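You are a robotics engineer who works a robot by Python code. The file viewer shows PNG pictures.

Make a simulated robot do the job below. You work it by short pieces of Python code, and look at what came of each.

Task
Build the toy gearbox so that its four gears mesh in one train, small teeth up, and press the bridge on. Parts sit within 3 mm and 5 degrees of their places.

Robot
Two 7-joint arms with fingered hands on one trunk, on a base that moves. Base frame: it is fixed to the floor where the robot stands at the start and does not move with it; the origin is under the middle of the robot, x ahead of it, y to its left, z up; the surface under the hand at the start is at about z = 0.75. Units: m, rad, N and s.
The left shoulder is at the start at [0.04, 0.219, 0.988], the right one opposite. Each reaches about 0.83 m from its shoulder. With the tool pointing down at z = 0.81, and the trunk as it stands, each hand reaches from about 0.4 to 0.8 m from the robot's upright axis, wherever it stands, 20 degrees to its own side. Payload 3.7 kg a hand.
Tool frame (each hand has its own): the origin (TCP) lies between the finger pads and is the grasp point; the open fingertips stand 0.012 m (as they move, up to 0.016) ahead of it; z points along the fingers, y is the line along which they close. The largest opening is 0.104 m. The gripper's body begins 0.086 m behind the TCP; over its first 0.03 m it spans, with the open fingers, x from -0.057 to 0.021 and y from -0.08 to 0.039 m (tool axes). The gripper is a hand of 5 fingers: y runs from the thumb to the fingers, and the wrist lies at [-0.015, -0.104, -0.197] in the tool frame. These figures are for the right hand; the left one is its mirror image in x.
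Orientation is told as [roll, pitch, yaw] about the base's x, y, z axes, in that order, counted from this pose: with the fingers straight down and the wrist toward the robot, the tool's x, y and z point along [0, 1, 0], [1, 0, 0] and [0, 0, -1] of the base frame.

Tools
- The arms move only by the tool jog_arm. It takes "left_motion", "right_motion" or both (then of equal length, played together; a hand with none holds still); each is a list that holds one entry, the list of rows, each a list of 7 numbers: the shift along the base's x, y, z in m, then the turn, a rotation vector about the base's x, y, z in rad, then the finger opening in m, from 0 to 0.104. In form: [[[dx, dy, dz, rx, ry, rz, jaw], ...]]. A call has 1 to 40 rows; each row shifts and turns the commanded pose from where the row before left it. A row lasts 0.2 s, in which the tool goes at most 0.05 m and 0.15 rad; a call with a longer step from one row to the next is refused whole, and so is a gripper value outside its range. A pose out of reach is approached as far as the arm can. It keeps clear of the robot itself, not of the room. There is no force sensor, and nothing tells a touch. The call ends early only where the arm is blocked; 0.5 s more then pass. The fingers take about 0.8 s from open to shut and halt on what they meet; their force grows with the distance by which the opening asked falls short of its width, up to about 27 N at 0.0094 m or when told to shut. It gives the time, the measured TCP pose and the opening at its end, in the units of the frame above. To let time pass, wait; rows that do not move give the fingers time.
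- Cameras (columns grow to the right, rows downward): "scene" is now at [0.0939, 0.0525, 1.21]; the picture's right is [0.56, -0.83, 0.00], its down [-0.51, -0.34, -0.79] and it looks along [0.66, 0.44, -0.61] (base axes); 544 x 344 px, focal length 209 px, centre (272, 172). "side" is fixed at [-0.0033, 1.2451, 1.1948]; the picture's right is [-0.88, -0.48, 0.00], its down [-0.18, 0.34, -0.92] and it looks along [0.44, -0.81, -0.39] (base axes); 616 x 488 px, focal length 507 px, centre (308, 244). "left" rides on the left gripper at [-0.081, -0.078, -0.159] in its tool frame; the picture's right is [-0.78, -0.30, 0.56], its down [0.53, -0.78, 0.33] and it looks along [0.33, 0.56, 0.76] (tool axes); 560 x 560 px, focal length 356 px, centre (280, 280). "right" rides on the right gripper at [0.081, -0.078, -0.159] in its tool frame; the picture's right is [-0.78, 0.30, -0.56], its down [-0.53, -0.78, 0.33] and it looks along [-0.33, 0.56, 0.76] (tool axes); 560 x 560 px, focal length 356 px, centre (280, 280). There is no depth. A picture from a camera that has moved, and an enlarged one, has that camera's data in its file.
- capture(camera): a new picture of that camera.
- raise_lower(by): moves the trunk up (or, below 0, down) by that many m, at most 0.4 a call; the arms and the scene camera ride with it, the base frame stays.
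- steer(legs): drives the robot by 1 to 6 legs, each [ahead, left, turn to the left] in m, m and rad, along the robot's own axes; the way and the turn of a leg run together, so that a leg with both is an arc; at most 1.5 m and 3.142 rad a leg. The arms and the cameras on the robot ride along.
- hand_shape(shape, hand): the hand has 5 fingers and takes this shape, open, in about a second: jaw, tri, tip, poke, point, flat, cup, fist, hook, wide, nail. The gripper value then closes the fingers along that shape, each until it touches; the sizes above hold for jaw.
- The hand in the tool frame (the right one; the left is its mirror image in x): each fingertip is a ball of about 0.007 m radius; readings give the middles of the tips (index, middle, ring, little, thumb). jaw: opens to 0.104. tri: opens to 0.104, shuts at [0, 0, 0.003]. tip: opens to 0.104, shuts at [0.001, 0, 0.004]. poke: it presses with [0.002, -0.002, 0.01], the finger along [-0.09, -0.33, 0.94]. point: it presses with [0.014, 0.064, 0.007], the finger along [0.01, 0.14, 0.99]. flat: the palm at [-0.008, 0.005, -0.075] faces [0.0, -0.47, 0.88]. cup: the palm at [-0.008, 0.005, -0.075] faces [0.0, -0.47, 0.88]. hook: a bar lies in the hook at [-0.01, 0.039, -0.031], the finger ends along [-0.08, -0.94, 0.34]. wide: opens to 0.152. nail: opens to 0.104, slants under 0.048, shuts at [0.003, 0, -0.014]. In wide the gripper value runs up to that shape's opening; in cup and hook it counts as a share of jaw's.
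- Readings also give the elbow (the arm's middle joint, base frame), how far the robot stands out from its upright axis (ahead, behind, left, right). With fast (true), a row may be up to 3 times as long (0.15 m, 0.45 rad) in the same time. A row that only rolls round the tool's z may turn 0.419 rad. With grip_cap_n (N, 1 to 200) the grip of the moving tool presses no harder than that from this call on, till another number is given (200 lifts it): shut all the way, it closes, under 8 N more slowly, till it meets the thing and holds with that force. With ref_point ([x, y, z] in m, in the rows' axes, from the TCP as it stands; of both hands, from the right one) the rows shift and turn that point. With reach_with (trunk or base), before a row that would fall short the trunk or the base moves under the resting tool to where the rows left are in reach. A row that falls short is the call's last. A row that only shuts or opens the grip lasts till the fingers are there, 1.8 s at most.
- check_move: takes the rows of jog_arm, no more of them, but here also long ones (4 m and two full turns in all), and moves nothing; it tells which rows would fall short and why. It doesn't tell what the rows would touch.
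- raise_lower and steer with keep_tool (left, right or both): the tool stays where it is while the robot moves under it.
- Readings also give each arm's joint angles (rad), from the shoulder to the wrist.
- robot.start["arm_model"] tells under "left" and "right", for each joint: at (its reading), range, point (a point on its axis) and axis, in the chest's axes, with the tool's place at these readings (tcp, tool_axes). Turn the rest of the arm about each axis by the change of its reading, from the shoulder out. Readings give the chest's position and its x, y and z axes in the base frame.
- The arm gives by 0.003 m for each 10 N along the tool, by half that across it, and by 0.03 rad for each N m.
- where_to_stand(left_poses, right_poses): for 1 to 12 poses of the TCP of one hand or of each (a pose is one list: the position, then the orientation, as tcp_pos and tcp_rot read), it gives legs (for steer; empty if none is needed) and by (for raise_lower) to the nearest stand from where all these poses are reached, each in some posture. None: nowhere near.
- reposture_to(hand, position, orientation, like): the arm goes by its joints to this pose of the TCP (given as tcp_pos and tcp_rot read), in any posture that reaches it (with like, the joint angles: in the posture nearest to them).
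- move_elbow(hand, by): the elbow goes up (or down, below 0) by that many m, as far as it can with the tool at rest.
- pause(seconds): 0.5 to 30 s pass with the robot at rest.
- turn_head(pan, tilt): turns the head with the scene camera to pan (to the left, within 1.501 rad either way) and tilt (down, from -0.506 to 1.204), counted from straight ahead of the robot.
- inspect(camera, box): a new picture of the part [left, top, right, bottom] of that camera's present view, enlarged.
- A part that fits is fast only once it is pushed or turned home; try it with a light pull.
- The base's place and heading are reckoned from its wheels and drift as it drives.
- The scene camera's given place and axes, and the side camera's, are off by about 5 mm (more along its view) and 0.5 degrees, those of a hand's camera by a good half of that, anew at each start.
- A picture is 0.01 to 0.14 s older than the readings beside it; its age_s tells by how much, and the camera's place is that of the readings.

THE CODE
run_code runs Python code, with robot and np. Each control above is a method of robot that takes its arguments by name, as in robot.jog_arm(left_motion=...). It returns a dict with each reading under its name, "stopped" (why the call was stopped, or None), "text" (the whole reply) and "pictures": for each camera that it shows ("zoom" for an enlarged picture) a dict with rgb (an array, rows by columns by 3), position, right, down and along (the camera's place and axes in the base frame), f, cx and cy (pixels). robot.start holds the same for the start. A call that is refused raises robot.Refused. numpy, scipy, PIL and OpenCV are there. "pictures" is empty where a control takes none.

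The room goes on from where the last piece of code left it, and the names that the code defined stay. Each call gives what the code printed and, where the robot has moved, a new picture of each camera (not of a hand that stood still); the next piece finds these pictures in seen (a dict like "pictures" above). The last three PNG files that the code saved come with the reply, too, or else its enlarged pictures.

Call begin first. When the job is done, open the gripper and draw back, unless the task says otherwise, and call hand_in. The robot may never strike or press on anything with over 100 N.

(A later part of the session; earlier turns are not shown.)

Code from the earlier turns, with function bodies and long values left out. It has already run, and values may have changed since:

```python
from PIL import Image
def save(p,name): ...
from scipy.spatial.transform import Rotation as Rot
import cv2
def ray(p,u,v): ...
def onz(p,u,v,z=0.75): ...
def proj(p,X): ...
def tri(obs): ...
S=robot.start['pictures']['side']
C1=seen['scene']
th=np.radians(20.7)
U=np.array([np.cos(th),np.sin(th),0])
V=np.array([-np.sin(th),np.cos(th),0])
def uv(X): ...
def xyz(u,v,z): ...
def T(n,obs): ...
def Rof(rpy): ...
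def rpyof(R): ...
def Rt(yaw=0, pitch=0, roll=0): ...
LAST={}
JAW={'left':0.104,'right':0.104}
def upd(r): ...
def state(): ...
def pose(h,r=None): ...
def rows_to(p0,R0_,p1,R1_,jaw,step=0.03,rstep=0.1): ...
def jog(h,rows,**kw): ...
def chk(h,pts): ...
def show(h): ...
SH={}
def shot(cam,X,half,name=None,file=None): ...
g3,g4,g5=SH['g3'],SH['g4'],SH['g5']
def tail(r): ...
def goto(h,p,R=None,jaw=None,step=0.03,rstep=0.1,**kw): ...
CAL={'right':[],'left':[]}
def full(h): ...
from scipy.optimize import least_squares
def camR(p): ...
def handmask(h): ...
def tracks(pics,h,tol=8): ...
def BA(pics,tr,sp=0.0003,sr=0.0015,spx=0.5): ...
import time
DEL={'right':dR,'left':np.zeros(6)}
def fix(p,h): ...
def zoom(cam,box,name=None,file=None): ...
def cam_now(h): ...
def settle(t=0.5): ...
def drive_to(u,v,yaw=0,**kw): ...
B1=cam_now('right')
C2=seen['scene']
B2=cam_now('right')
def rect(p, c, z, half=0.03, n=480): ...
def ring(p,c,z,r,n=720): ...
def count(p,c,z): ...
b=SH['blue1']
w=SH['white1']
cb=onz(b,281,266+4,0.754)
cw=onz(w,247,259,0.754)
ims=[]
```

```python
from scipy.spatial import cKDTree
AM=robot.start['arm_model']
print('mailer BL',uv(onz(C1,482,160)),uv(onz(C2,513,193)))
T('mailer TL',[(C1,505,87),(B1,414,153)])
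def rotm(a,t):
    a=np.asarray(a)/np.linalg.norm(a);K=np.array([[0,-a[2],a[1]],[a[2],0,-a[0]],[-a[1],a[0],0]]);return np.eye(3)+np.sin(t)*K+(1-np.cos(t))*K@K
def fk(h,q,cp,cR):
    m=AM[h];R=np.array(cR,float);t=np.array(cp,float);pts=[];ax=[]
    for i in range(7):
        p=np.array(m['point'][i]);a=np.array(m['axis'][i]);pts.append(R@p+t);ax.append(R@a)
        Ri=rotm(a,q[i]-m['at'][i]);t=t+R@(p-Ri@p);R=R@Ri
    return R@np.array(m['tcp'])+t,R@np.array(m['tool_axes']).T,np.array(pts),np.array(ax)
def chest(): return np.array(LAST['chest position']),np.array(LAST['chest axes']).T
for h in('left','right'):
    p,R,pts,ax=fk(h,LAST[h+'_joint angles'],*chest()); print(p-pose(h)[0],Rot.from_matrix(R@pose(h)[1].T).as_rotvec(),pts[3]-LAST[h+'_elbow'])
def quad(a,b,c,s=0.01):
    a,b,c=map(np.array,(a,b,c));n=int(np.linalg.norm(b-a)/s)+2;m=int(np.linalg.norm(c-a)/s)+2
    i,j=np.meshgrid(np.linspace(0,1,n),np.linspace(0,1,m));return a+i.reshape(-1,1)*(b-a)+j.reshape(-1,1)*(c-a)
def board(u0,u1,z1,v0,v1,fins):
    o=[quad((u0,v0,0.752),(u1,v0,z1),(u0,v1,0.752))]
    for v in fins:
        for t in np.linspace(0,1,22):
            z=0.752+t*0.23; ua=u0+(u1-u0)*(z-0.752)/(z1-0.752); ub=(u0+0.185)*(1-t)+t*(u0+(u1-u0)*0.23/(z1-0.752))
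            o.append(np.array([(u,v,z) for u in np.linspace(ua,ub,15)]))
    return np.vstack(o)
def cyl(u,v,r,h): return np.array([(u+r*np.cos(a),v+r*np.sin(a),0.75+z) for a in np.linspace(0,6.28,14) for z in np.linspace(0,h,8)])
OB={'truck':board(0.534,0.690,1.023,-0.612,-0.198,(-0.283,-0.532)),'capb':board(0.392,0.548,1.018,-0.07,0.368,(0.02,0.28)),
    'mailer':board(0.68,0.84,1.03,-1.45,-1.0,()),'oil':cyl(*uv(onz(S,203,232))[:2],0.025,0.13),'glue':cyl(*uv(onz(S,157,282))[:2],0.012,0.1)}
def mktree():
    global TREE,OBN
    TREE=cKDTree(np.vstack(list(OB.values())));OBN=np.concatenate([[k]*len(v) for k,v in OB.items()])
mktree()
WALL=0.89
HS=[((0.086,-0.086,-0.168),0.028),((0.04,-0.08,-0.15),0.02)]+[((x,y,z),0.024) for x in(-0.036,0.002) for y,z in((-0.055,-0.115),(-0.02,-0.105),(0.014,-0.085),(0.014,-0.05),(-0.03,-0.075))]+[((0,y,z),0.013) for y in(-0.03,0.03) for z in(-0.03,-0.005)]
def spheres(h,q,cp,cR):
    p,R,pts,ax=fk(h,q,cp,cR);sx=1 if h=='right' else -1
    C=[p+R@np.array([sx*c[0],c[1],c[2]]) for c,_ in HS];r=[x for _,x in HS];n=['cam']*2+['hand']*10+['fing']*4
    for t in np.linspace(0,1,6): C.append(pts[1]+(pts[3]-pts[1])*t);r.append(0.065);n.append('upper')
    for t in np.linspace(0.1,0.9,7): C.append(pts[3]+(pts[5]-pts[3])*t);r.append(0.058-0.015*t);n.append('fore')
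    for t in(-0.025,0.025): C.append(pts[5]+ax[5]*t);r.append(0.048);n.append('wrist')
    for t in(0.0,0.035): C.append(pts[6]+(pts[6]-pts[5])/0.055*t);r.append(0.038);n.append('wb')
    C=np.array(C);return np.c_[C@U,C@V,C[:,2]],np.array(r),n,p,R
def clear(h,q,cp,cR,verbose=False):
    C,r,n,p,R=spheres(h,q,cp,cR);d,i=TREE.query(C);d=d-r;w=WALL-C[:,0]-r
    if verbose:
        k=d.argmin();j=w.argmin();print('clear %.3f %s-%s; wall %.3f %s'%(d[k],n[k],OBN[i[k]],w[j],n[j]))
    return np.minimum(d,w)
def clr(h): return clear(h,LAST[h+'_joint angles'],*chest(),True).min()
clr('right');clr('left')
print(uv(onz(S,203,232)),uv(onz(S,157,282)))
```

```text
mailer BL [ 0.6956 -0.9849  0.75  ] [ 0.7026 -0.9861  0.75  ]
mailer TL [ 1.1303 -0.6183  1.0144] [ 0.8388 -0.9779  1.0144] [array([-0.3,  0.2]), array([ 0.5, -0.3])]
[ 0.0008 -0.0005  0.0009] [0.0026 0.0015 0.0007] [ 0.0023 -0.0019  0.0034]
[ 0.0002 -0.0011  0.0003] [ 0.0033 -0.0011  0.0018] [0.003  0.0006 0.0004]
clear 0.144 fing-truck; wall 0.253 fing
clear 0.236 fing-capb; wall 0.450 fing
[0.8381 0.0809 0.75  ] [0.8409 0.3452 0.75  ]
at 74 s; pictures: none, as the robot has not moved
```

```python
def chestof(u,v,hd,z): return xyz(u,v,z),Rot.from_euler('z',th+hd).as_matrix()
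def ik(h,q0,p,R,cp,cR,it=40,bias=None):
    q=np.array(q0,float);rg=np.array(AM[h]['range']);lo,hi=rg[:,0]+0.05,rg[:,1]-0.05
    for k in range(it):
        pp,RR,pts,ax=fk(h,q,cp,cR);e=np.r_[p-pp,0.2*Rot.from_matrix(R@RR.T).as_rotvec()]
        if np.linalg.norm(e)<2e-4: break
        J=np.vstack([np.cross(ax,pp-pts).T,0.2*ax.T]);dq=J.T@np.linalg.solve(J@J.T+1e-4*np.eye(6),e)
        dq*=min(1,0.4/np.abs(dq).max());q=np.clip(q+dq,lo,hi)
    return q,np.linalg.norm(e)
def Rg(yaw,lean=0): return Rt(yaw)@Rot.from_euler('y',np.radians(lean)).as_matrix()
LEGS=[(0.46,-0.39),(0.46,0.71),(0.46,-1.36)]
def plan(h,tgt,x0,q0,leanmax=1e-3):
    rg=np.array(AM[h]['range'])
    def res(x):
        u,v,hd,z,yaw,lean=x[:6];q=x[6:];cp,cR=chestof(u,v,hd,z)
        C,r,n,p,R=spheres(h,q,cp,cR);d,_=TREE.query(C);c=np.minimum(d-r,WALL-C[:,0]-r)
        return np.r_[(p-tgt)*300,Rot.from_matrix(Rg(np.degrees(yaw),np.degrees(lean))@R.T).as_rotvec()*60,np.exp(-c/0.02)*2,
            [max(0,0.35-np.hypot(u-a,v-b))*200 for a,b in LEGS],0.3*lean,0.5*max(0,0.9-q[3]),0.1*hd,2*max(0,u-0.2),np.maximum(0,np.abs(q-rg.mean(1))-(np.ptp(rg,axis=1)/2-0.35))*3]
    lo=np.r_[-0.3,-1.3,-1.5,1.0,-3.2,-leanmax,rg[:,0]+0.1];hi=np.r_[0.30,1.2,1.5,1.23,3.2,leanmax,rg[:,1]-0.1]
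    s=least_squares(res,np.clip(np.r_[x0,q0],lo+1e-6,hi-1e-6),bounds=(lo,hi),max_nfev=60,diff_step=None)
    x=s.x;print(h,'cost %.2f'%s.cost,'base',x[:2].round(3),'hd %.0f z %.3f yaw %.0f lean %.0f'%(np.degrees(x[2]),x[3],np.degrees(x[4]),np.degrees(x[5])),'q',x[6:].round(2),'elbow',uv(fk(h,x[6:],*chestof(*x[:4]))[2][3]).round(2),end=' ')
    clear(h,x[6:],*chestof(*x[:4]),True);return x
qR=[1.8,0.8,-1.8,1.2,-1.8,1.3,-1.8];qL=[1.8,0.8,-1.8,1.2,1.8,1.3,1.8]
print(LAST['left_joint angles'],AM['left']['axis'])
BL=xyz(0.803,-0.428,0.767)
t0=time.time()
rng=np.random.default_rng(0)
for h,x0 in [('right',[0.25,-0.85,1.0,1.15,1.5,0]),('left',[0.25,-0.0,-1.0,1.15,-1.5,0]),('right',[0.25,0.1,-0.3,1.15,-1.2,0])]:
    rg=np.array(AM[h]['range']);k=0
    for tr_ in range(40):
        q,e=ik(h,rng.uniform(rg[:,0],rg[:,1]),BL,Rg(np.degrees(x0[4])),*chestof(*x0[:4]))
        if e<0.03:
            plan(h,BL,x0,q);k+=1
            if k>=4: break
print(time.time()-t0)
```

```text
[0.874, 2.065, -0.276, 2.171, 1.967, -1.293, 0.422] [[0.0, -1.0, -0.002], [0.6418, -0.0016, 0.7669], [0.3646, -0.8791, -0.3069], [0.4748, 0.459, -0.7509], [-0.866, 0.3958, -0.3056], [-0.3278, -0.9108, -0.251], [-0.6026, -0.003, 0.798]]
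right cost 1.63 base [ 0.3   -1.049] hd 72 z 1.000 yaw 76 lean 0 q [1.42 0.05 0.85 0.29 2.54 1.01 2.75] elbow [ 0.65 -0.79  0.97] clear 0.018 cam-truck; wall 0.025 hand
right cost 2.08 base [ 0.3   -0.701] hd 80 z 1.152 yaw 78 lean 0 q [ 1.81  0.26  2.46  1.97 -0.81 -1.1  -2.59] elbow [ 0.67 -0.43  1.21] clear 0.016 cam-truck; wall 0.022 wrist
right cost 1.27 base [ 0.217 -0.725] hd 48 z 1.000 yaw 74 lean -0 q [ 0.84  0.32 -0.18  1.39 -2.52  1.56  2.87] elbow [ 0.64 -0.73  0.81] clear 0.021 cam-truck; wall 0.025 hand
right cost 1.07 base [ 0.245 -0.789] hd 58 z 1.216 yaw 74 lean 0 q [ 1.4   0.64 -2.24  1.12  1.35 -0.21  0.58] elbow [ 0.74 -0.75  1.16] clear 0.021 cam-truck; wall 0.025 hand
left cost 0.98 base [0.293 0.013] hd -67 z 1.179 yaw -73 lean 0 q [ 0.95  0.76 -1.23  1.22  0.9  -0.72  0.48] elbow [ 0.78 -0.04  1.04] clear 0.021 cam-truck; wall 0.025 hand
left cost 1.03 base [ 0.211 -0.144] hd -61 z 1.230 yaw -81 lean 0 q [ 1.39  0.91 -2.3   1.21 -0.6   0.1   2.34] elbow [ 0.73 -0.14  1.18] clear 0.028 cam-truck; wall 0.026 hand
left cost 0.97 base [0.296 0.023] hd -68 z 1.179 yaw -73 lean 0 q [ 0.91  0.75 -1.16  1.21  0.87 -0.75  0.46] elbow [ 0.77 -0.04  1.04] clear 0.021 cam-truck; wall 0.025 hand
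left cost 0.91 base [ 0.205 -0.15 ] hd -72 z 1.230 yaw -80 lean 0 q [ 1.37  1.21 -2.29  1.35 -0.32  0.04  2.02] elbow [ 0.74 -0.15  1.19] clear 0.027 cam-truck; wall 0.026 hand
right cost 66.76 base [0.249 0.083] hd -17 z 1.149 yaw -70 lean 0 q [ 1.35  0.3  -1.94  0.58 -2.04  1.02 -1.61] elbow [ 0.48 -0.3   1.07] clear -0.028 fore-truck; wall 0.007 cam
right cost 84.47 base [0.242 0.101] hd -17 z 1.151 yaw -69 lean 0 q [ 1.37 -0.14  2.01  0.53  0.73  0.65 -2.26] elbow [ 0.52 -0.19  1.08] clear -0.030 fore-truck; wall 0.016 cam
right cost 72.77 base [0.248 0.117] hd -17 z 1.141 yaw -69 lean 0 q [ 1.13  0.33 -1.    0.52 -2.76  1.11 -1.9 ] elbow [ 0.47 -0.27  1.02] clear -0.029 fore-truck; wall 0.013 cam
right cost 71.82 base [0.248 0.102] hd -17 z 1.150 yaw -69 lean -0 q [ 1.14  0.31 -1.1   0.53  0.45 -1.12  1.28] elbow [ 0.47 -0.28  1.03] clear -0.029 fore-truck; wall 0.012 cam
5.224971294403076
at 74 s; pictures: none, as the robot has not moved
```

```python
upd(robot.hand_shape(shape='jaw',hand='right')); JAW['right']=0.104
goto('right',xyz(0.50,-0.33,1.22),Rt(0,0,0),step=0.04)
drive_to(-0.12,0.25)
upd(robot.raise_lower(by=-0.10))
show('left');show('right')
chk('left',[(xyz(0.38,0.52,1.1),Rt()),(xyz(0.38,0.50,0.90),Rt()),(xyz(0.38,0.50,0.90),Rt(-40)),(xyz(0.38,0.50,0.90),Rt(40))])
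```

```text
base [-0.113   0.2422  0.    ] 1.1296919944843649 None []
left uvz [0.1799 0.6392 1.1313] rpy [-0.1 -0.1  1.2] w 0.1038 q [0.88, 2.063, -0.281, 2.171, 1.965, -1.293, 0.421] elbow [-0.1805  0.7454  1.2266]
right uvz [ 0.2834 -0.0398  1.1193] rpy [ 0.1 -0.2  0.2] w 0.0972 q [2.33, 1.272, -1.667, 2.138, -1.545, 1.569, -2.262] elbow [ 0.0192 -0.2681  1.1915]
every row is in reach
left fingertips at the last pose, as now bent (base frame): [[0.214, 0.649, 0.896], [0.199, 0.659, 0.895], [0.185, 0.668, 0.899], [0.17, 0.672, 0.918], [0.151, 0.55, 0.897]]
at 84 s; pictures: scene, right, left, side
```

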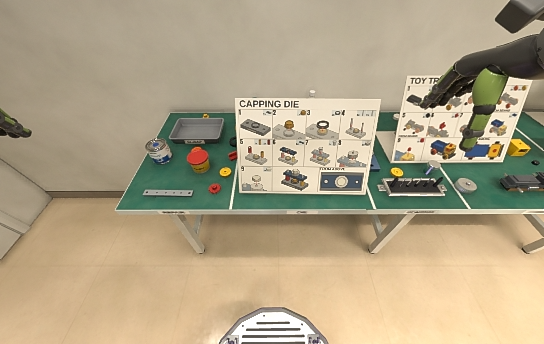

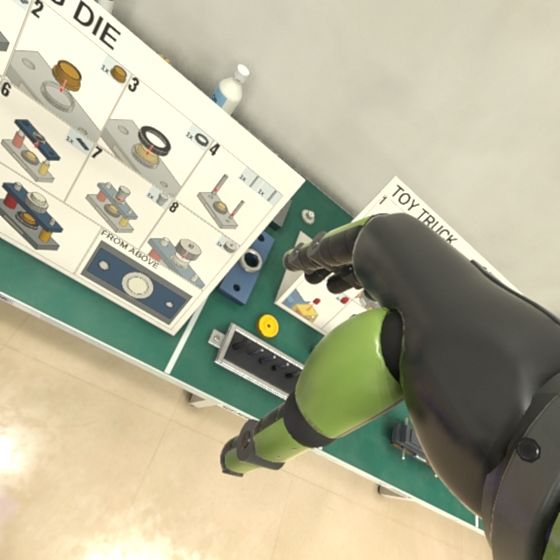

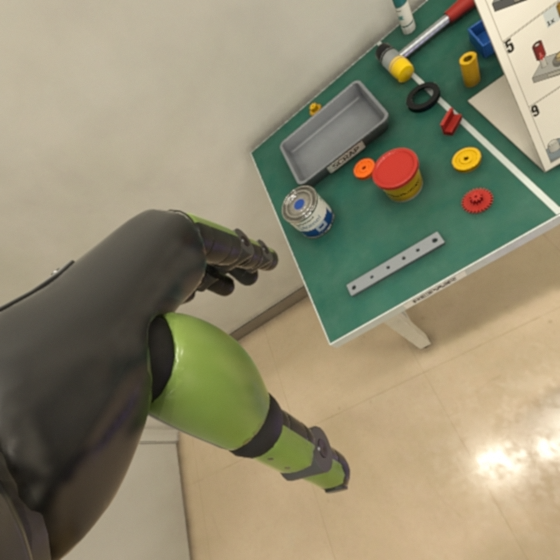

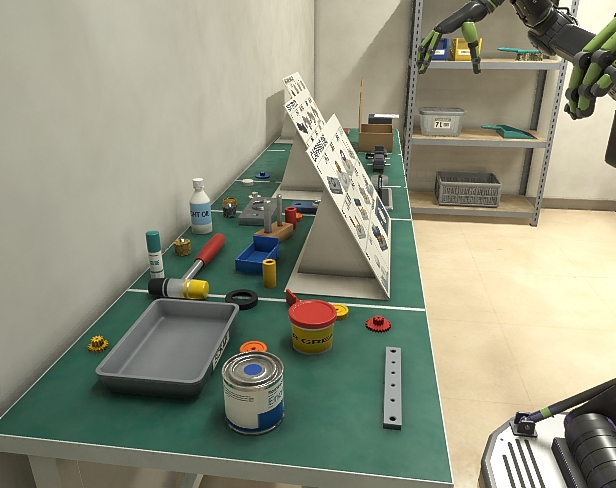

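```python
def sim(h,p,R,n=8):
    p0,R0_=pose(h);q=np.array(LAST[h+'_joint angles']);rv=Rot.from_matrix(R@R0_.T).as_rotvec();m=9;e=0
    for t in np.linspace(0,1,n+1)[1:]:
        q,e1=ik(h,q,p0+(p-p0)*t,Rot.from_rotvec(rv*t).as_matrix()@R0_,*chest());m=min(m,clear(h,q,*chest()).min());e=max(e,e1)
    return m,e,q
def sgo(h,p,R=None,mc=0.015,**kw):
    if R is None: R=pose(h)[1]
    m,e,q=sim(h,p,R)
    if m<mc: raise RuntimeError('clearance %.3f err %.4f'%(m,e))
    return goto(h,p,R,**kw)
LW=fix(seen['left'],'left')
for u,v in [(232,341),(305,297)]: print('skirt',uv(onz(LW,u,v,0)))
views=[(0.33,0.45,1.0,0,0,0),(0.33,0.34,0.92,-25,0,0),(0.33,0.28,0.90,0,0,0),(0.33,0.25,0.90,25,0,0),(0.33,0.22,0.90,50,0,0),(0.32,0.22,0.90,30,-20,0),(0.32,0.25,0.90,0,-20,15),(0.33,0.28,0.90,0,0,20),(0.35,0.28,0.92,0,12,0),(0.33,0.32,0.92,0,0,-20),(0.33,0.30,0.95,-15,-15,-10),(0.36,0.25,1.0,0,0,0)]
for u,v,z,yw,pt,rl in views:
    sgo('left',xyz(u,v,z),Rt(yw,pt,rl),step=0.04); settle()
    CAL['left'].append(full('left'))
show('left')
trL=tracks(CAL['left'],'left'); print(len(trL))
dL,XL=BA(CAL['left'],trL[:500]); DEL['left']=dL
```

```text
skirt [0.8901 1.4916 0.    ]
skirt [0.8835 1.0535 0.    ]
goto err 0.0397 0.281 ['left hand out of reach, approached as far as the arm can: row 2 (row 2: joint 1, 2 at its end (1 is at the shoulder); short by 0.003 m and 0.017 rad)', "left joints allow a turn about the tool's z of: [0.698, 0.0]"]
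goto err 0.0687 0.718 ['left hand out of reach, approached as far as the arm can: row 1 (row 1: joint 1, 2 at its end (1 is at the shoulder); short by 0.008 m and 0.087 rad)', "left joints allow a turn about the tool's z of: [0.698, 0.0]"]
goto err 0.0995 1.137 ['left hand out of reach, approached as far as the arm can: row 1 (row 1: joint 1, 2 at its end (1 is at the shoulder); short by 0.008 m and 0.087 rad)', "left joints allow a turn about the tool's z of: [0.698, 0.0]"]
goto err 0.0999 0.859 ['left hand out of reach, approached as far as the arm can: row 1 (row 1: joint 1, 2 at its end (1 is at the shoulder); short by 0.011 m and 0.087 rad)', "left joints allow a turn about the tool's z of: [0.698, 0.0]"]
goto err 0.0709 0.525 ['left hand out of reach, approached as far as the arm can: row 1 (row 1: joint 1, 2 at its end (1 is at the shoulder); short by 0.012 m and 0.087 rad)', "left joints allow a turn about the tool's z of: [0.698, 0.0]"]
goto err 0.0414 0.437 ['left hand out of reach, approached as far as the arm can: row 1 (row 1: joint 1, 2 at its end (1 is at the shoulder); short by 0.009 m and 0.087 rad)', "left joints allow a turn about the tool's z of: [0.698, 0.0]"]
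goto err 0.0449 0.338 ['left hand out of reach, approached as far as the arm can: row 1 (row 1: joint 1, 2 at its end (1 is at the shoulder); short by 0.011 m and 0.087 rad)', "left joints allow a turn about the tool's z of: [0.698, 0.0]"]
goto err 0.0528 0.278 ['left hand out of reach, approached as far as the arm can: row 2 (row 2: joint 1, 2 at its end (1 is at the shoulder); short by 0.005 m and 0.035 rad)', "left joints allow a turn about the tool's z of: [0.698, 0.0]"]
left uvz [0.3392 0.285  0.9664] rpy [ -6.8  -9.7 -10.1] w 0.1038 q [-1.152, 2.566, 1.21, 2.203, 0.911, -1.101, 1.716] elbow [0.174  0.6266 1.2216]
code3:11: RuntimeWarning: invalid value encountered in scalar divide
  return np.stack([p['cx']+p['f']*(q@np.array(p['right']))/w,p['cy']+p['f']*(q@np.array(p['down']))/w],-1)
1090
n 500 obs 4299 median px 0.07616616641156443 delta [-3.5483 -0.4735  7.681   0.8931  3.9971 -0.9305] sd [0.7558 0.7948 0.9856 2.3082 2.0517 2.0921]
view noise [[-0.16  0.41  0.08 -0.86  0.84  1.28]
 [ 1.17  0.44 -0.19  1.41  1.01 -0.01]
 [-0.61 -0.08  0.12  1.6  -0.91  0.63]
 [-0.59 -0.06  0.15  1.74 -1.02  0.55]
 [ 0.06  0.08 -0.01 -0.96  0.56 -0.71]
 [ 0.12  0.05 -0.01 -0.81  0.42 -0.72]
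 [-0.35 -0.41  0.03 -0.37 -0.4  -0.93]
 [-0.38 -0.36  0.08 -0.37 -0.55 -0.97]
 [-0.39 -0.36  0.08 -0.36 -0.51 -0.89]
 [-0.33  0.22 -0.49 -1.58 -1.56  0.69]
 [-0.03 -0.17  0.16  0.61  0.13 -0.32]
 [ 1.47  0.24  0.04 -0.09  2.34  1.32]]
at 122 s; pictures: scene, left, side
```

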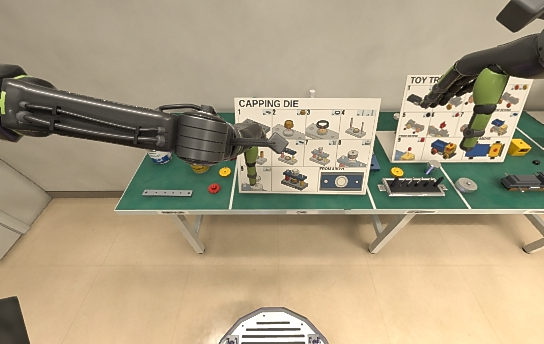

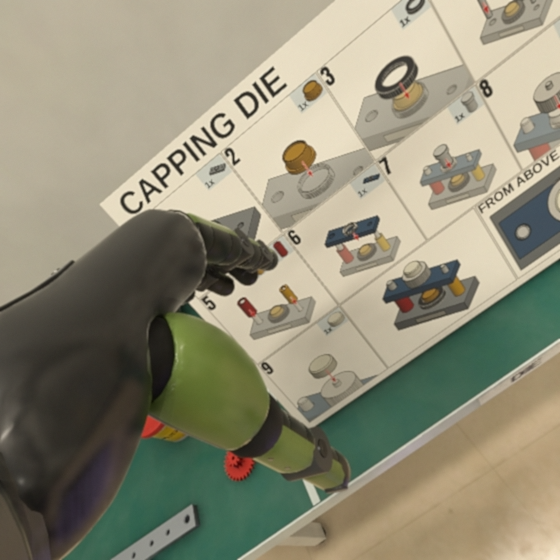

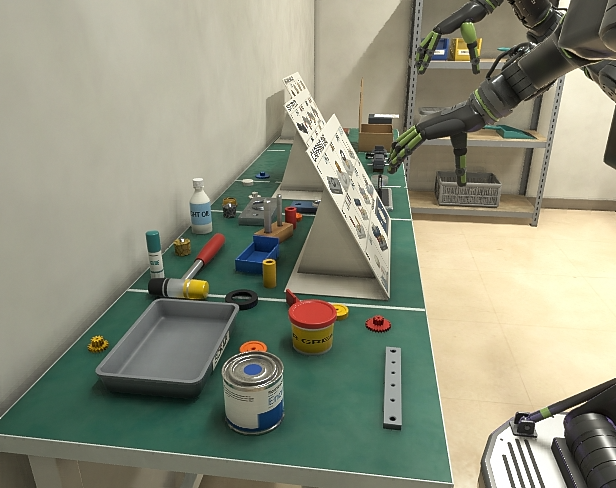

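```python
def goto(h,p,R=None,jaw=None,step=0.03,rstep=0.1,tol=0.005,**kw):
    p0,R0_=pose(h)
    if R is None: R=R0_
    if jaw is None: jaw=JAW[h]
    rows=rows_to(p0,R0_,p,R,jaw,step,rstep)
    r=jog(h,rows,**kw)
    p1,R1_=pose(h)
    e=np.linalg.norm(p1-p); er=np.linalg.norm(Rot.from_matrix(R@R1_.T).as_rotvec())
    if e>tol or er>0.05: raise RuntimeError('goto err %.4f %.3f %s %s'%(e,er,r['stopped'],tail(r)))
    return True
goto('left',xyz(0.30,0.48,1.08),Rt(-10,-5,0),step=0.04); show('left')
drive_to(-0.25,0.20)
p=xyz(0.22,0.50,1.05)
q,e=ik('left',[1.5,1.0,-1.6,2.0,1.3,-1.2,0.8],p,Rt(),*chest(),it=80); print(q,e,uv(fk('left',q,*chest())[2][3]))
show('left')
r=upd(robot.reposture_to(hand='left',position=[float(a) for a in p],orientation=[float(a) for a in rpyof(Rt())],like=[float(a) for a in q])); print(r['stopped'])
show('left')
```

```text
left uvz [0.3009 0.4798 1.0794] rpy [ -0.6  -5.3 -10.1] w 0.1038 q [-0.6, 1.991, 1.058, 2.227, 1.543, -1.161, 0.901] elbow [0.0067 0.7488 1.226 ]
base [-0.2499  0.2036  0.    ] 1.186987773997447 None []
[ 1.8236  1.1697 -1.4271  1.9716  1.3547 -1.4188  0.7904] 1.805761634819871e-05 [-0.0871  0.7064  1.1554]
left uvz [0.1595 0.4362 1.0806] rpy [ -0.5  -5.2 -10. ] w 0.1038 q [-0.599, 1.995, 1.058, 2.225, 1.546, -1.164, 0.901] elbow [-0.1303  0.7062  1.2291]
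None
left uvz [0.2209 0.4989 1.0508] rpy [ 0.   0.2 -0. ] w 0.1038 q [1.761, 1.157, -1.344, 1.974, 1.34, -1.457, 0.791] elbow [-0.0803  0.707   1.1473]
at 134 s; pictures: scene, right, left, side
```

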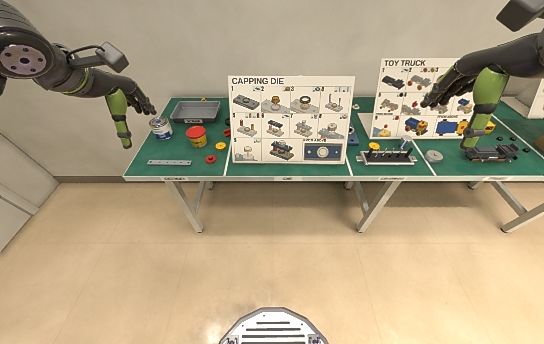

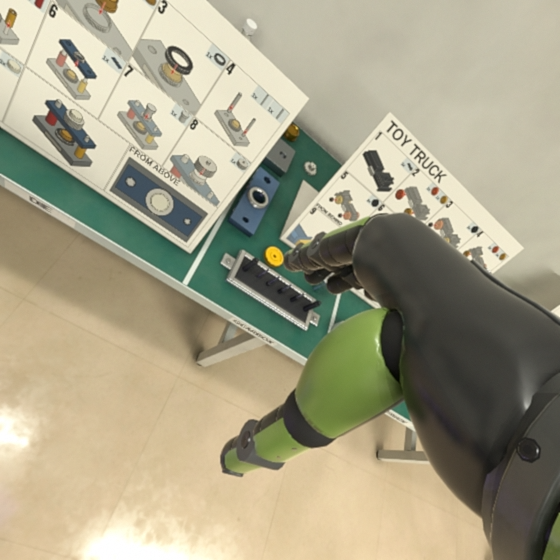

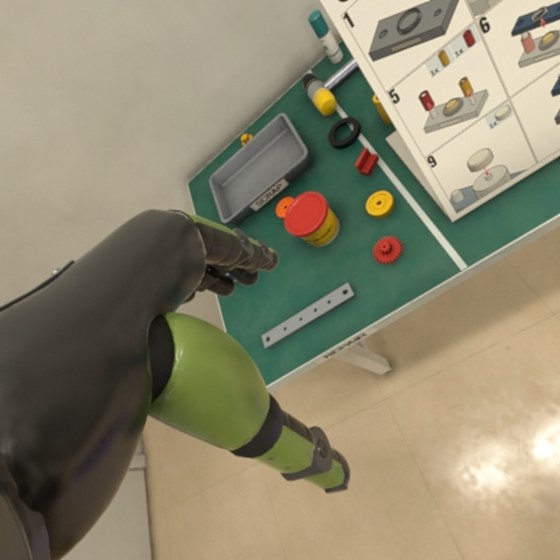

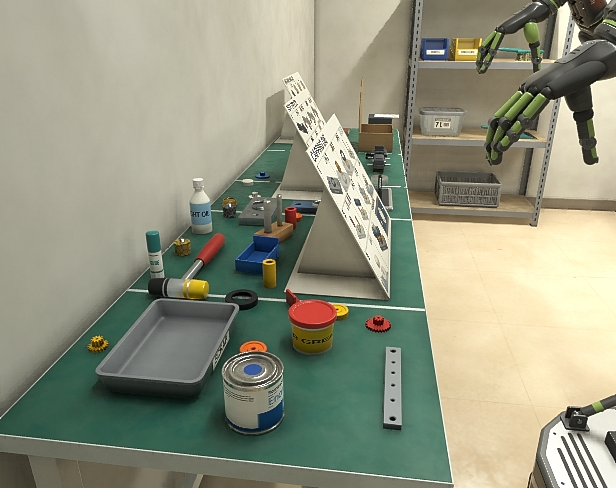

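```python
drive_to(-0.20,0.10)
CAL['left']=[]
views=[(0.33,0.45,1.0,0,0,0),(0.33,0.34,0.92,-35,0,0),(0.33,0.28,0.90,0,0,0),(0.33,0.25,0.90,25,0,0),(0.33,0.22,0.90,50,0,0),(0.32,0.22,0.90,30,-20,0),(0.32,0.25,0.90,0,-20,15),(0.33,0.28,0.90,0,0,20),(0.35,0.28,0.92,0,12,0),(0.33,0.32,0.92,0,0,-20),(0.33,0.30,0.95,-25,-15,-10),(0.36,0.25,1.0,0,0,0)]
for u,v,z,yw,pt,rl in views:
    sgo('left',xyz(u,v,z),Rt(yw,pt,rl),step=0.04); settle()
    CAL['left'].append(full('left')); show('left')
trL=tracks(CAL['left'],'left'); print(len(trL))
dL,XL=BA(CAL['left'],trL[:500]); DEL['left']=dL
```

```text
base [-0.2049  0.1006  0.    ] 1.0151004354582 None []
left uvz [0.3312 0.4492 1.002 ] rpy [ 0.   0.2 -0. ] w 0.1038 q [1.63, 1.136, -1.377, 1.724, 1.285, -1.269, 0.59] elbow [-0.0229  0.6034  1.129 ]
left uvz [0.3275 0.3397 0.92  ] rpy [ -0.3  -0.3 -35.1] w 0.1038 q [1.435, 1.009, -1.393, 1.717, 1.463, -0.993, 0.08] elbow [0.0122 0.5799 1.0966]
left uvz [0.3319 0.2812 0.9003] rpy [0.1 0.1 0. ] w 0.1038 q [1.452, 0.799, -1.482, 1.866, 0.922, -1.286, 1.115] elbow [0.0611 0.5382 1.0912]
left uvz [0.3277 0.2477 0.8988] rpy [ 0.5  0.1 24.8] w 0.1038 q [1.494, 0.585, -1.515, 1.81, 0.867, -1.637, 1.602] elbow [0.1016 0.4831 1.0896]
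left uvz [0.331  0.2212 0.9002] rpy [-0.2 -0.3 50.1] w 0.1038 q [1.55, 0.367, -1.602, 1.62, 0.972, -1.848, 2.035] elbow [0.1318 0.4208 1.1107]
left uvz [0.3194 0.2194 0.8998] rpy [ -0.2 -19.8  30.2] w 0.1038 q [1.646, 0.403, -1.85, 1.929, 0.667, -1.787, 2.049] elbow [0.1302 0.4328 1.1245]
left uvz [0.3201 0.2514 0.9006] rpy [ 15.1 -19.9   0.1] w 0.1038 q [1.749, 0.574, -2.019, 2.07, 0.515, -1.478, 1.67] elbow [0.1022 0.4818 1.1562]
left uvz [0.3301 0.2803 0.9005] rpy [19.8 -0.1 -0.4] w 0.1038 q [1.82, 0.565, -1.976, 1.831, 0.97, -1.356, 1.26] elbow [0.0994 0.4781 1.1775]
left uvz [0.3503 0.2781 0.9183] rpy [ 0.1 12.3  0.3] w 0.1038 q [1.768, 0.658, -1.805, 1.58, 1.37, -1.194, 0.963] elbow [0.0877 0.5    1.1655]
left uvz [0.3312 0.3209 0.9206] rpy [-19.8  -0.2   0. ] w 0.1038 q [1.703, 1.051, -1.777, 1.841, 1.293, -0.794, 1.023] elbow [-0.0002  0.5882  1.1331]
left uvz [0.3293 0.2998 0.9512] rpy [-10.  -14.8 -25.1] w 0.1038 q [1.705, 1.094, -1.756, 1.885, 1.389, -0.583, 0.487] elbow [-0.0133  0.596   1.1368]
left uvz [0.3583 0.2499 0.9965] rpy [-0.1  0.  -0. ] w 0.1038 q [1.88, 0.658, -1.737, 1.702, 1.25, -1.232, 1.103] elbow [0.0767 0.5016 1.1918]
707
n 500 obs 3266 median px 0.13441889873875545 delta [-0.3678  0.1478  6.8014  0.7744 -2.0045  2.8109] sd [0.439  0.393  0.5471 1.2906 1.1902 1.3389]
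view noise [[-0.06 -0.11 -0.08  0.38  0.74 -0.99]
 [-0.04  0.37 -0.76 -0.27 -0.82  0.82]
 [-1.17  0.57  0.   -0.27 -0.61  0.55]
 [-0.3   0.89  0.11 -0.18 -0.67 -0.33]
 [ 1.12  0.31  0.48 -0.38  1.44  1.42]
 [-0.72 -0.43 -0.18 -1.71 -0.6  -0.44]
 [ 0.03 -0.74  0.39  1.07  0.23  0.53]
 [ 0.29 -0.15 -0.6   2.06 -0.58  0.58]
 [ 0.59 -0.8   0.22 -0.27  1.04 -0.6 ]
 [ 0.1  -0.35  0.49  0.66 -0.85 -0.95]
 [-0.08  0.14  0.02  0.14 -0.71 -0.07]
 [ 0.24  0.29 -0.06 -1.26  1.3  -0.35]]
at 183 s; pictures: scene, right, left, side
```

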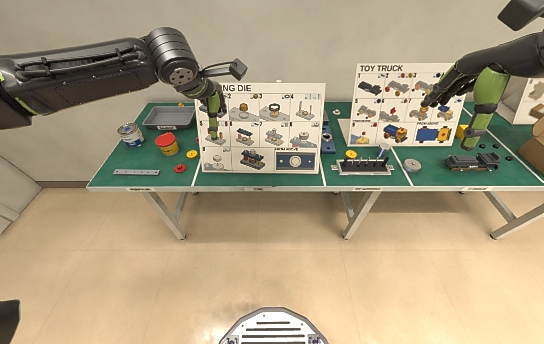

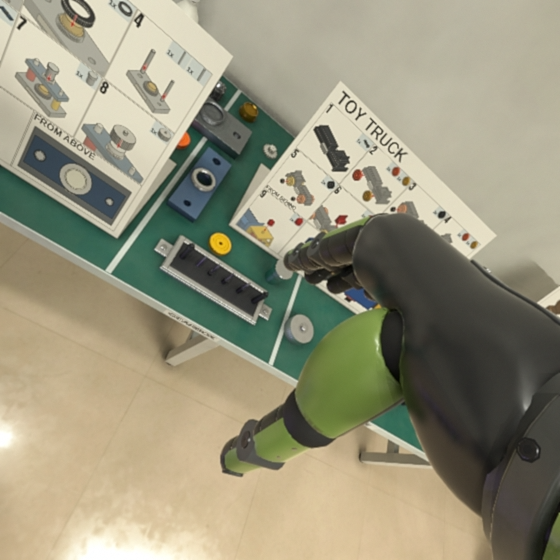

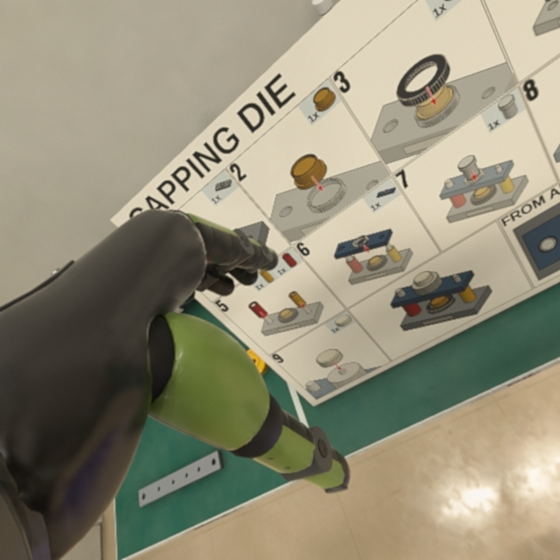

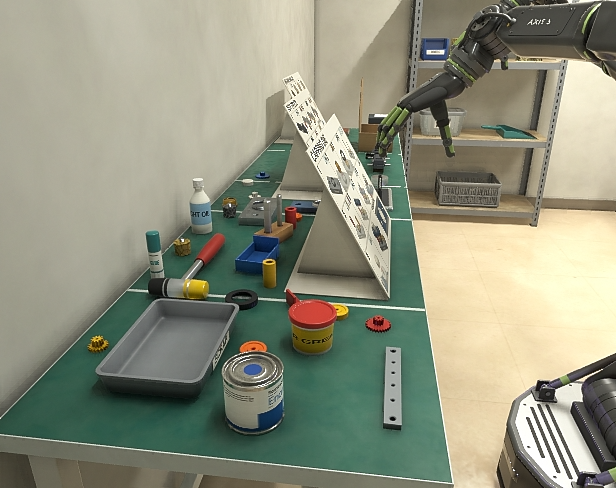

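```python
sgo('left',xyz(0.33,0.33,1.0),Rt())
drive_to(-0.14,0.30)
sgo('left',xyz(0.38,0.52,0.88),Rt()); settle()
RED=xyz(0.415,0.445,0.755); BRG=xyz(0.396,0.59,0.755)
shot('left',RED,45,'red1','a.png')
sgo('left',xyz(0.42,0.66,0.88),Rt(10)); settle()
shot('left',RED,45,'red2')
shot('left',BRG,130,'br1','b.png')
sgo('left',xyz(0.35,0.60,0.87),Rt(10,-15)); settle()
shot('left',RED,45,'red3')
shot('left',BRG,130,'br2','c.png')
```

```text
base [-0.1348  0.2941  0.    ] 1.3015793330236118 None []
at 205 s; pictures: scene, right, left, side, a.png, b.png, c.png
```

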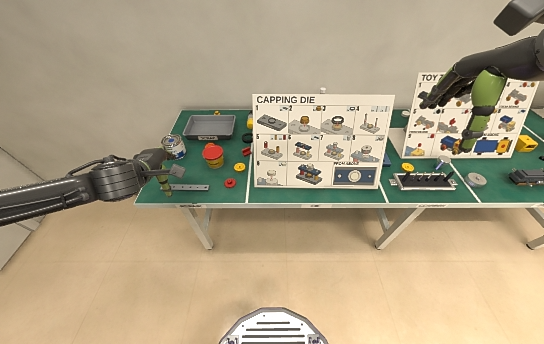

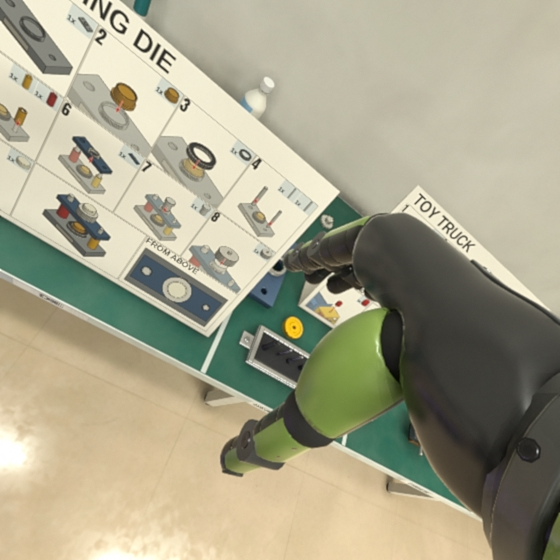

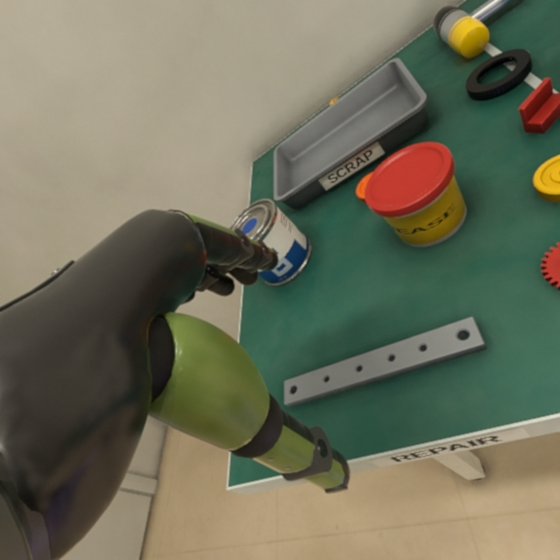

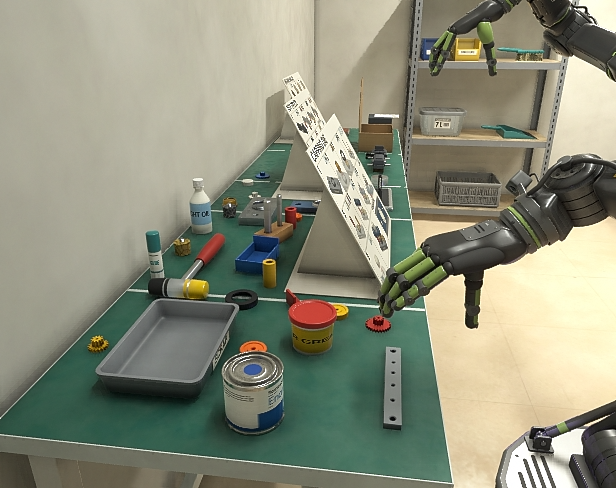

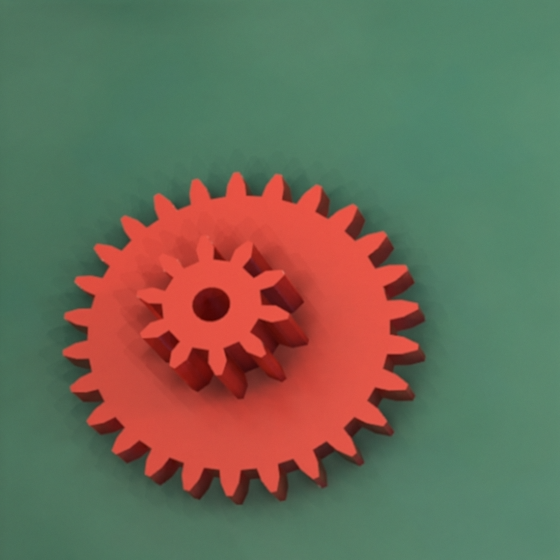

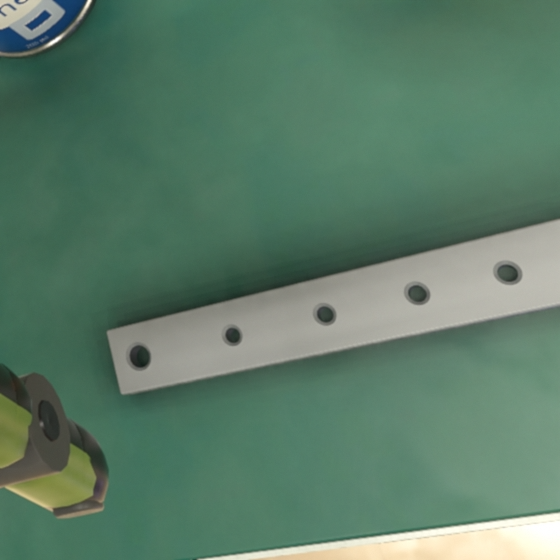

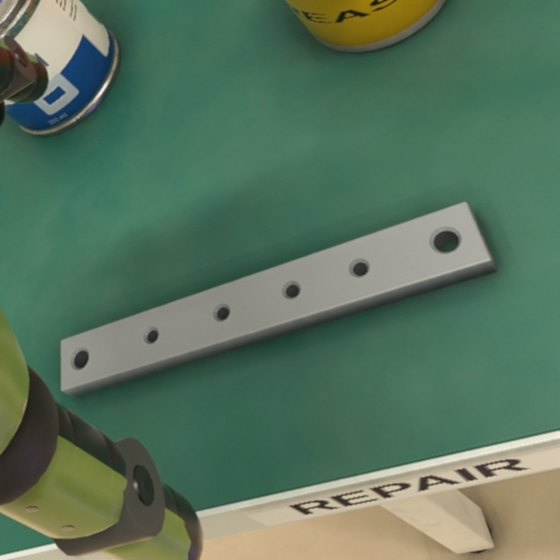

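```python
b1,b2=SH['br1'],SH['br2']
H=[]
for a,b in zip([(139,356),(233,335),(325,314),(417,293),(507,272)],[(80,359),(152,335.5),(222,312.5),(291.5,290),(359.5,268)]):
    H.append(T('h',[(b1,*a),(b2,*b)]))
zt=np.mean([x[2] for x in H]); H.append(onz(b2,445,239.5,zt))
print(zt,[round(1000*np.linalg.norm((H[i]-H[i+1])[:2]),1) for i in range(5)])
for n,q in dict(c1=(61,340),c2=(61,389),c3=(467,201),c4=(492,259)).items(): print(n,uv(onz(b2,*q,zt)))
print(uv(H[5]),uv(onz(b2,496,269,0.75)))
r1=SH['red1'];cr=onz(r1,241,335,0.755);print(uv(cr),count(r1,cr,0.755))
print('post R',uv(tri([(fix(g3,'right'),463,304),(fix(SH['g2'],'right'),456,381)])[0]))
Image.fromarray(np.hstack([SH['red2']['rgb'],rect(r1,cr,0.755,n=560)]).astype(np.uint8)).save('a.png')
zoom('side',[80,331,116,359],'sy','b.png')
zoom('side',[370,385,430,433],'sbr','c.png')
```

```text
h [0.1261 0.7713 0.7578] [0.3906 0.6769 0.7578] [array([-1.8,  2.2]), array([ 1.9, -1.7])]
h [0.1378 0.7389 0.7578] [0.3901 0.6425 0.7578] [array([-1.7,  2.1]), array([ 1.7, -1.7])]
h [0.1483 0.7105 0.7577] [0.3898 0.6123 0.7577] [array([-1.7,  2. ]), array([ 1.5, -1.6])]
h [0.1576 0.685  0.7575] [0.3896 0.585  0.7575] [array([-1.7,  2. ]), array([ 1.5, -1.7])]
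h [0.1662 0.6622 0.7569] [0.3895 0.5607 0.7569] [array([-1.8,  1.9]), array([ 1.4, -1.7])]
0.757551932431215 [np.float64(34.4), np.float64(30.2), np.float64(27.3), np.float64(24.3), np.float64(27.6)]
c1 [0.4015 0.6876 0.7576]
c2 [0.3804 0.688  0.7576]
c3 [0.399  0.5226 0.7576]
c4 [0.3774 0.5229 0.7576]
[0.3886 0.5331 0.7576] [0.3778 0.5236 0.75  ]
[0.4114 0.4526 0.755 ] [(np.float32(37.8), 27, np.float64(19.0)), (np.float32(44.0), 25, np.float64(18.0)), (np.float32(46.6), 25, np.float64(18.5))]
post R [ 0.4133 -0.2962  0.8107]
at 207 s; pictures: a.png, b.png, c.png
```

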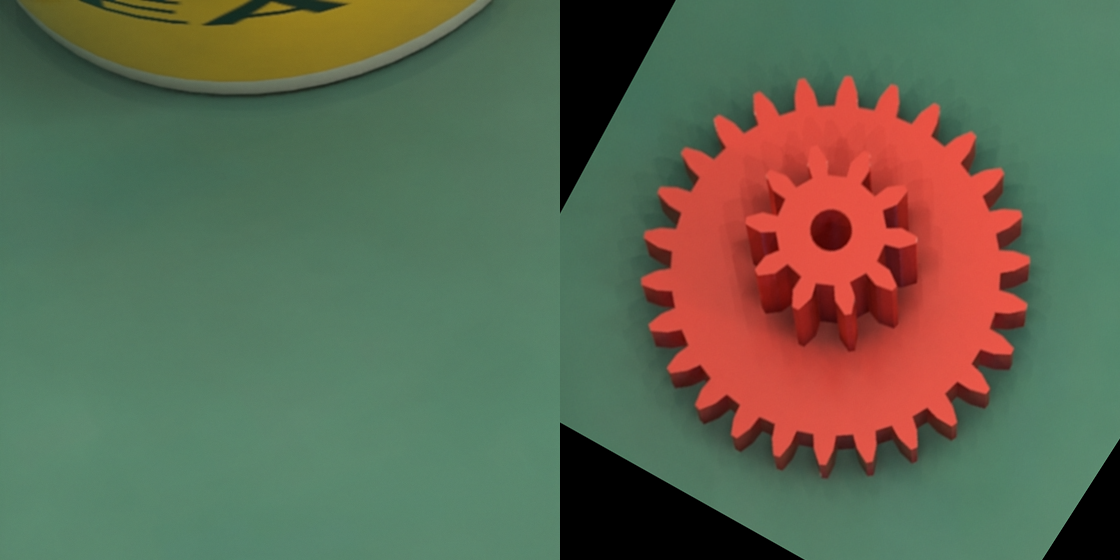

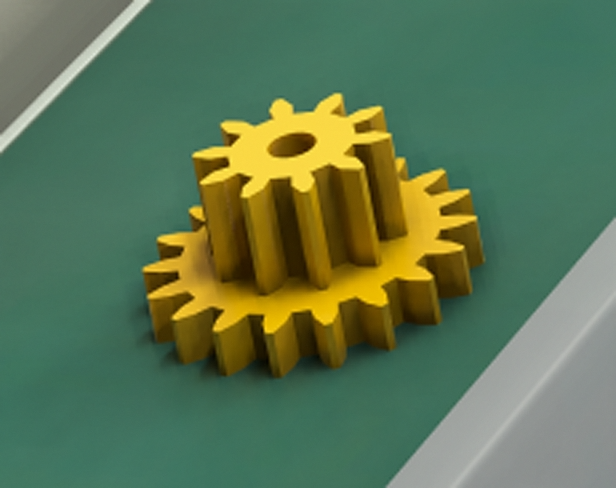

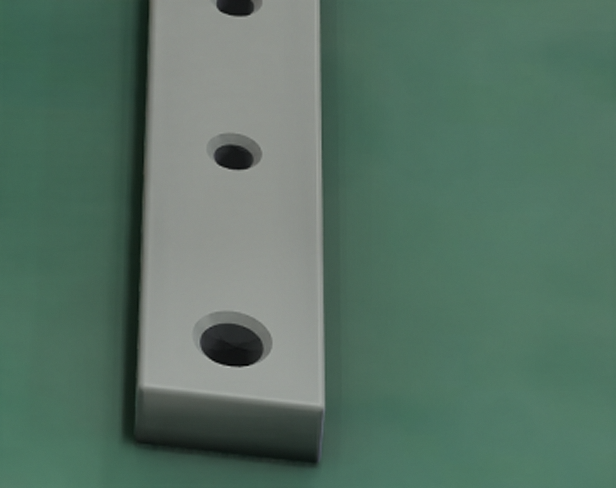

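```python
goto('left',xyz(0.40,0.60,1.0),Rt(0),step=0.04)
goto('right',pose('right')[0]+xyz(-0.03,-0.06,0.06),step=0.04)
upd(robot.hand_shape(shape='tip',hand='left')); JAW['left']=0.104
jog('left',[[0,0,0,0,0,0,0.034]])
drive_to(0.12,0.36)
clr('left');clr('right');show('left');show('right')
YE=xyz(0.845,0.562,0.755)
sgo('left',xyz(0.76,0.64,0.97),Rt(0)); settle()
shot('left',YE,50,'y1','a.png')
sgo('left',xyz(0.76,0.70,0.97),Rt(45)); settle()
shot('left',YE,50,'y2','b.png')
show('left')
```

```text
base [0.1176 0.3565 0.    ] 1.5307624510759414 None []
clear 0.233 cam-capb; wall 0.192 fing
clear 0.153 fing-capb; wall 0.356 fing
left uvz [0.6553 0.6691 0.9996] rpy [-0.  -0.2 -0. ] w 0.0338 q [1.897, 1.061, -1.738, 1.778, 1.316, -1.159, 0.761] elbow [0.3086 0.8551 1.1695]
right uvz [0.4918 0.0195 1.1767] rpy [0.2 0.  0.5] w 0.0972 q [2.431, 1.349, -1.56, 1.986, -1.445, 1.756, -2.475] elbow [ 0.2287 -0.1616  1.186 ]
left uvz [0.7614 0.7011 0.9707] rpy [-0.3  0.2 45. ] w 0.0338 q [1.798, 0.637, -1.813, 1.185, 1.154, -1.372, 1.361] elbow [0.409  0.7585 1.1739]
at 229 s; pictures: scene, right, left, side, a.png, b.png
```

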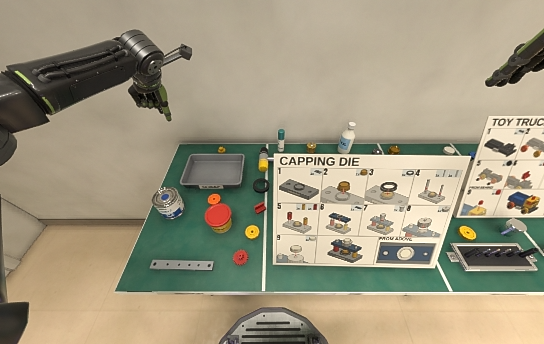

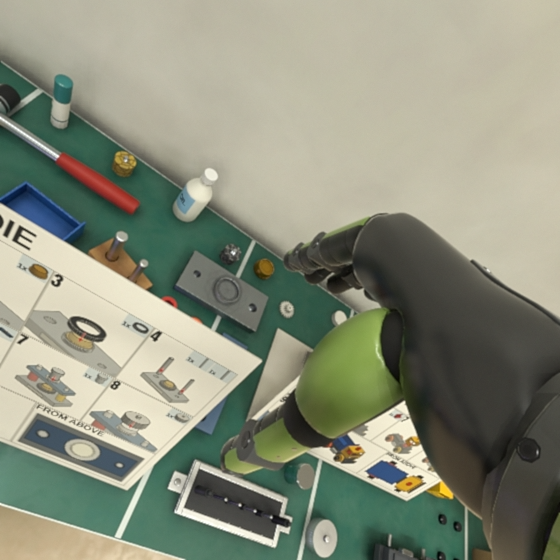

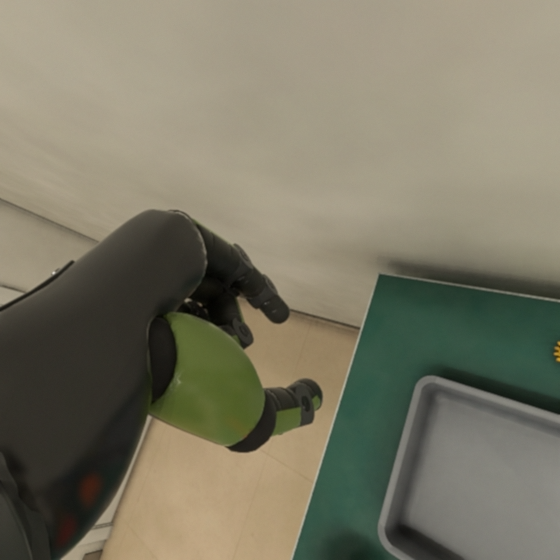

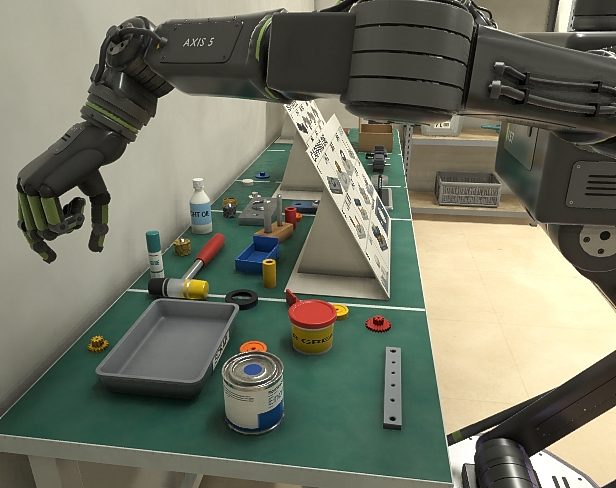

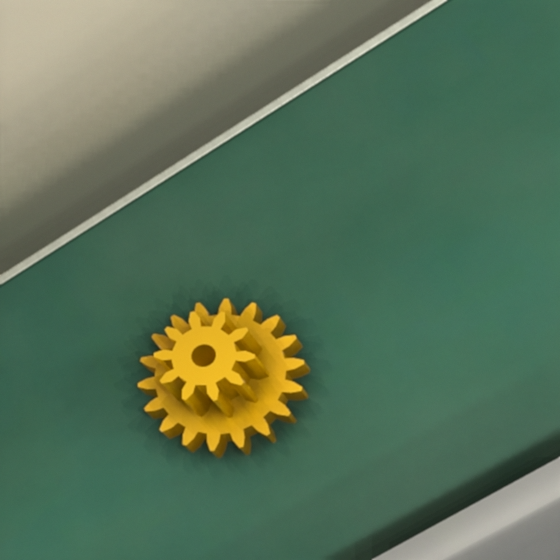

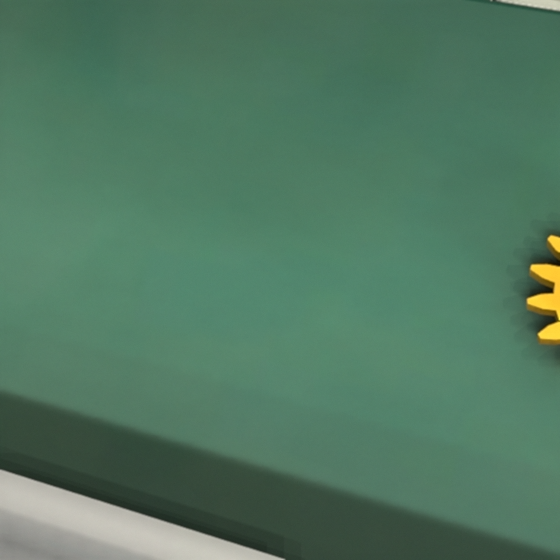

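```python
Y2=cam_now('left'); y1=SH['y1']
z=zoom('left',[290,270,400,380],'sk','a.png')
print('gear',uv(onz(y1,204,355,0.7665)),uv(onz(y1,222,374,0.755)),count(y1,onz(y1,222,374,0.755),0.755))
print('edge',uv(onz(y1,0,278,0.75)),uv(onz(y1,440,0,0.75)),uv(onz(Y2,380,274,0.75)),uv(onz(Y2,558,297,0.75)))
for zz in(0.77,0.78,0.79): print('rim',zz,uv(onz(y1,560,457,zz)),uv(onz(SH['y2'],0,469,zz)),uv(onz(Y2,430,377,zz)))
print('skirt',uv(onz(Y2,300,313,0)),uv(onz(Y2,358,329,0)),uv(Y2['position']))
T('tray corner',[(Y2,421,382),(S,98,371)])
```

```text
gear [0.8349 0.5798 0.7665] [0.8348 0.5795 0.755 ] [(np.float32(59.0), 18, np.float64(13.0)), (np.float32(62.6), 18, np.float64(14.0)), (np.float32(62.9), 18, np.float64(13.5))]
edge [0.8787 0.606  0.75  ] [0.8796 0.5099 0.75  ] [0.8745 0.7642 0.75  ] [0.8817 0.601  0.75  ]
rim 0.77 [0.7878 0.5421 0.77  ] [0.7827 0.6529 0.77  ] [0.78   0.6779 0.77  ]
rim 0.78 [0.7848 0.5427 0.78  ] [0.7822 0.6512 0.78  ] [0.7795 0.6755 0.78  ]
rim 0.79 [0.7819 0.5432 0.79  ] [0.7817 0.6496 0.79  ] [0.7791 0.6731 0.79  ]
skirt [0.886 1.368 0.   ] [0.8891 1.1214 0.    ] [0.7647 0.5929 1.1256]
tray corner [0.483  0.9064 0.797 ] [0.7722 0.6771 0.797 ] [array([0.1, 0.2]), array([-0.2,  0. ])]
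at 232 s; pictures: a.png
```

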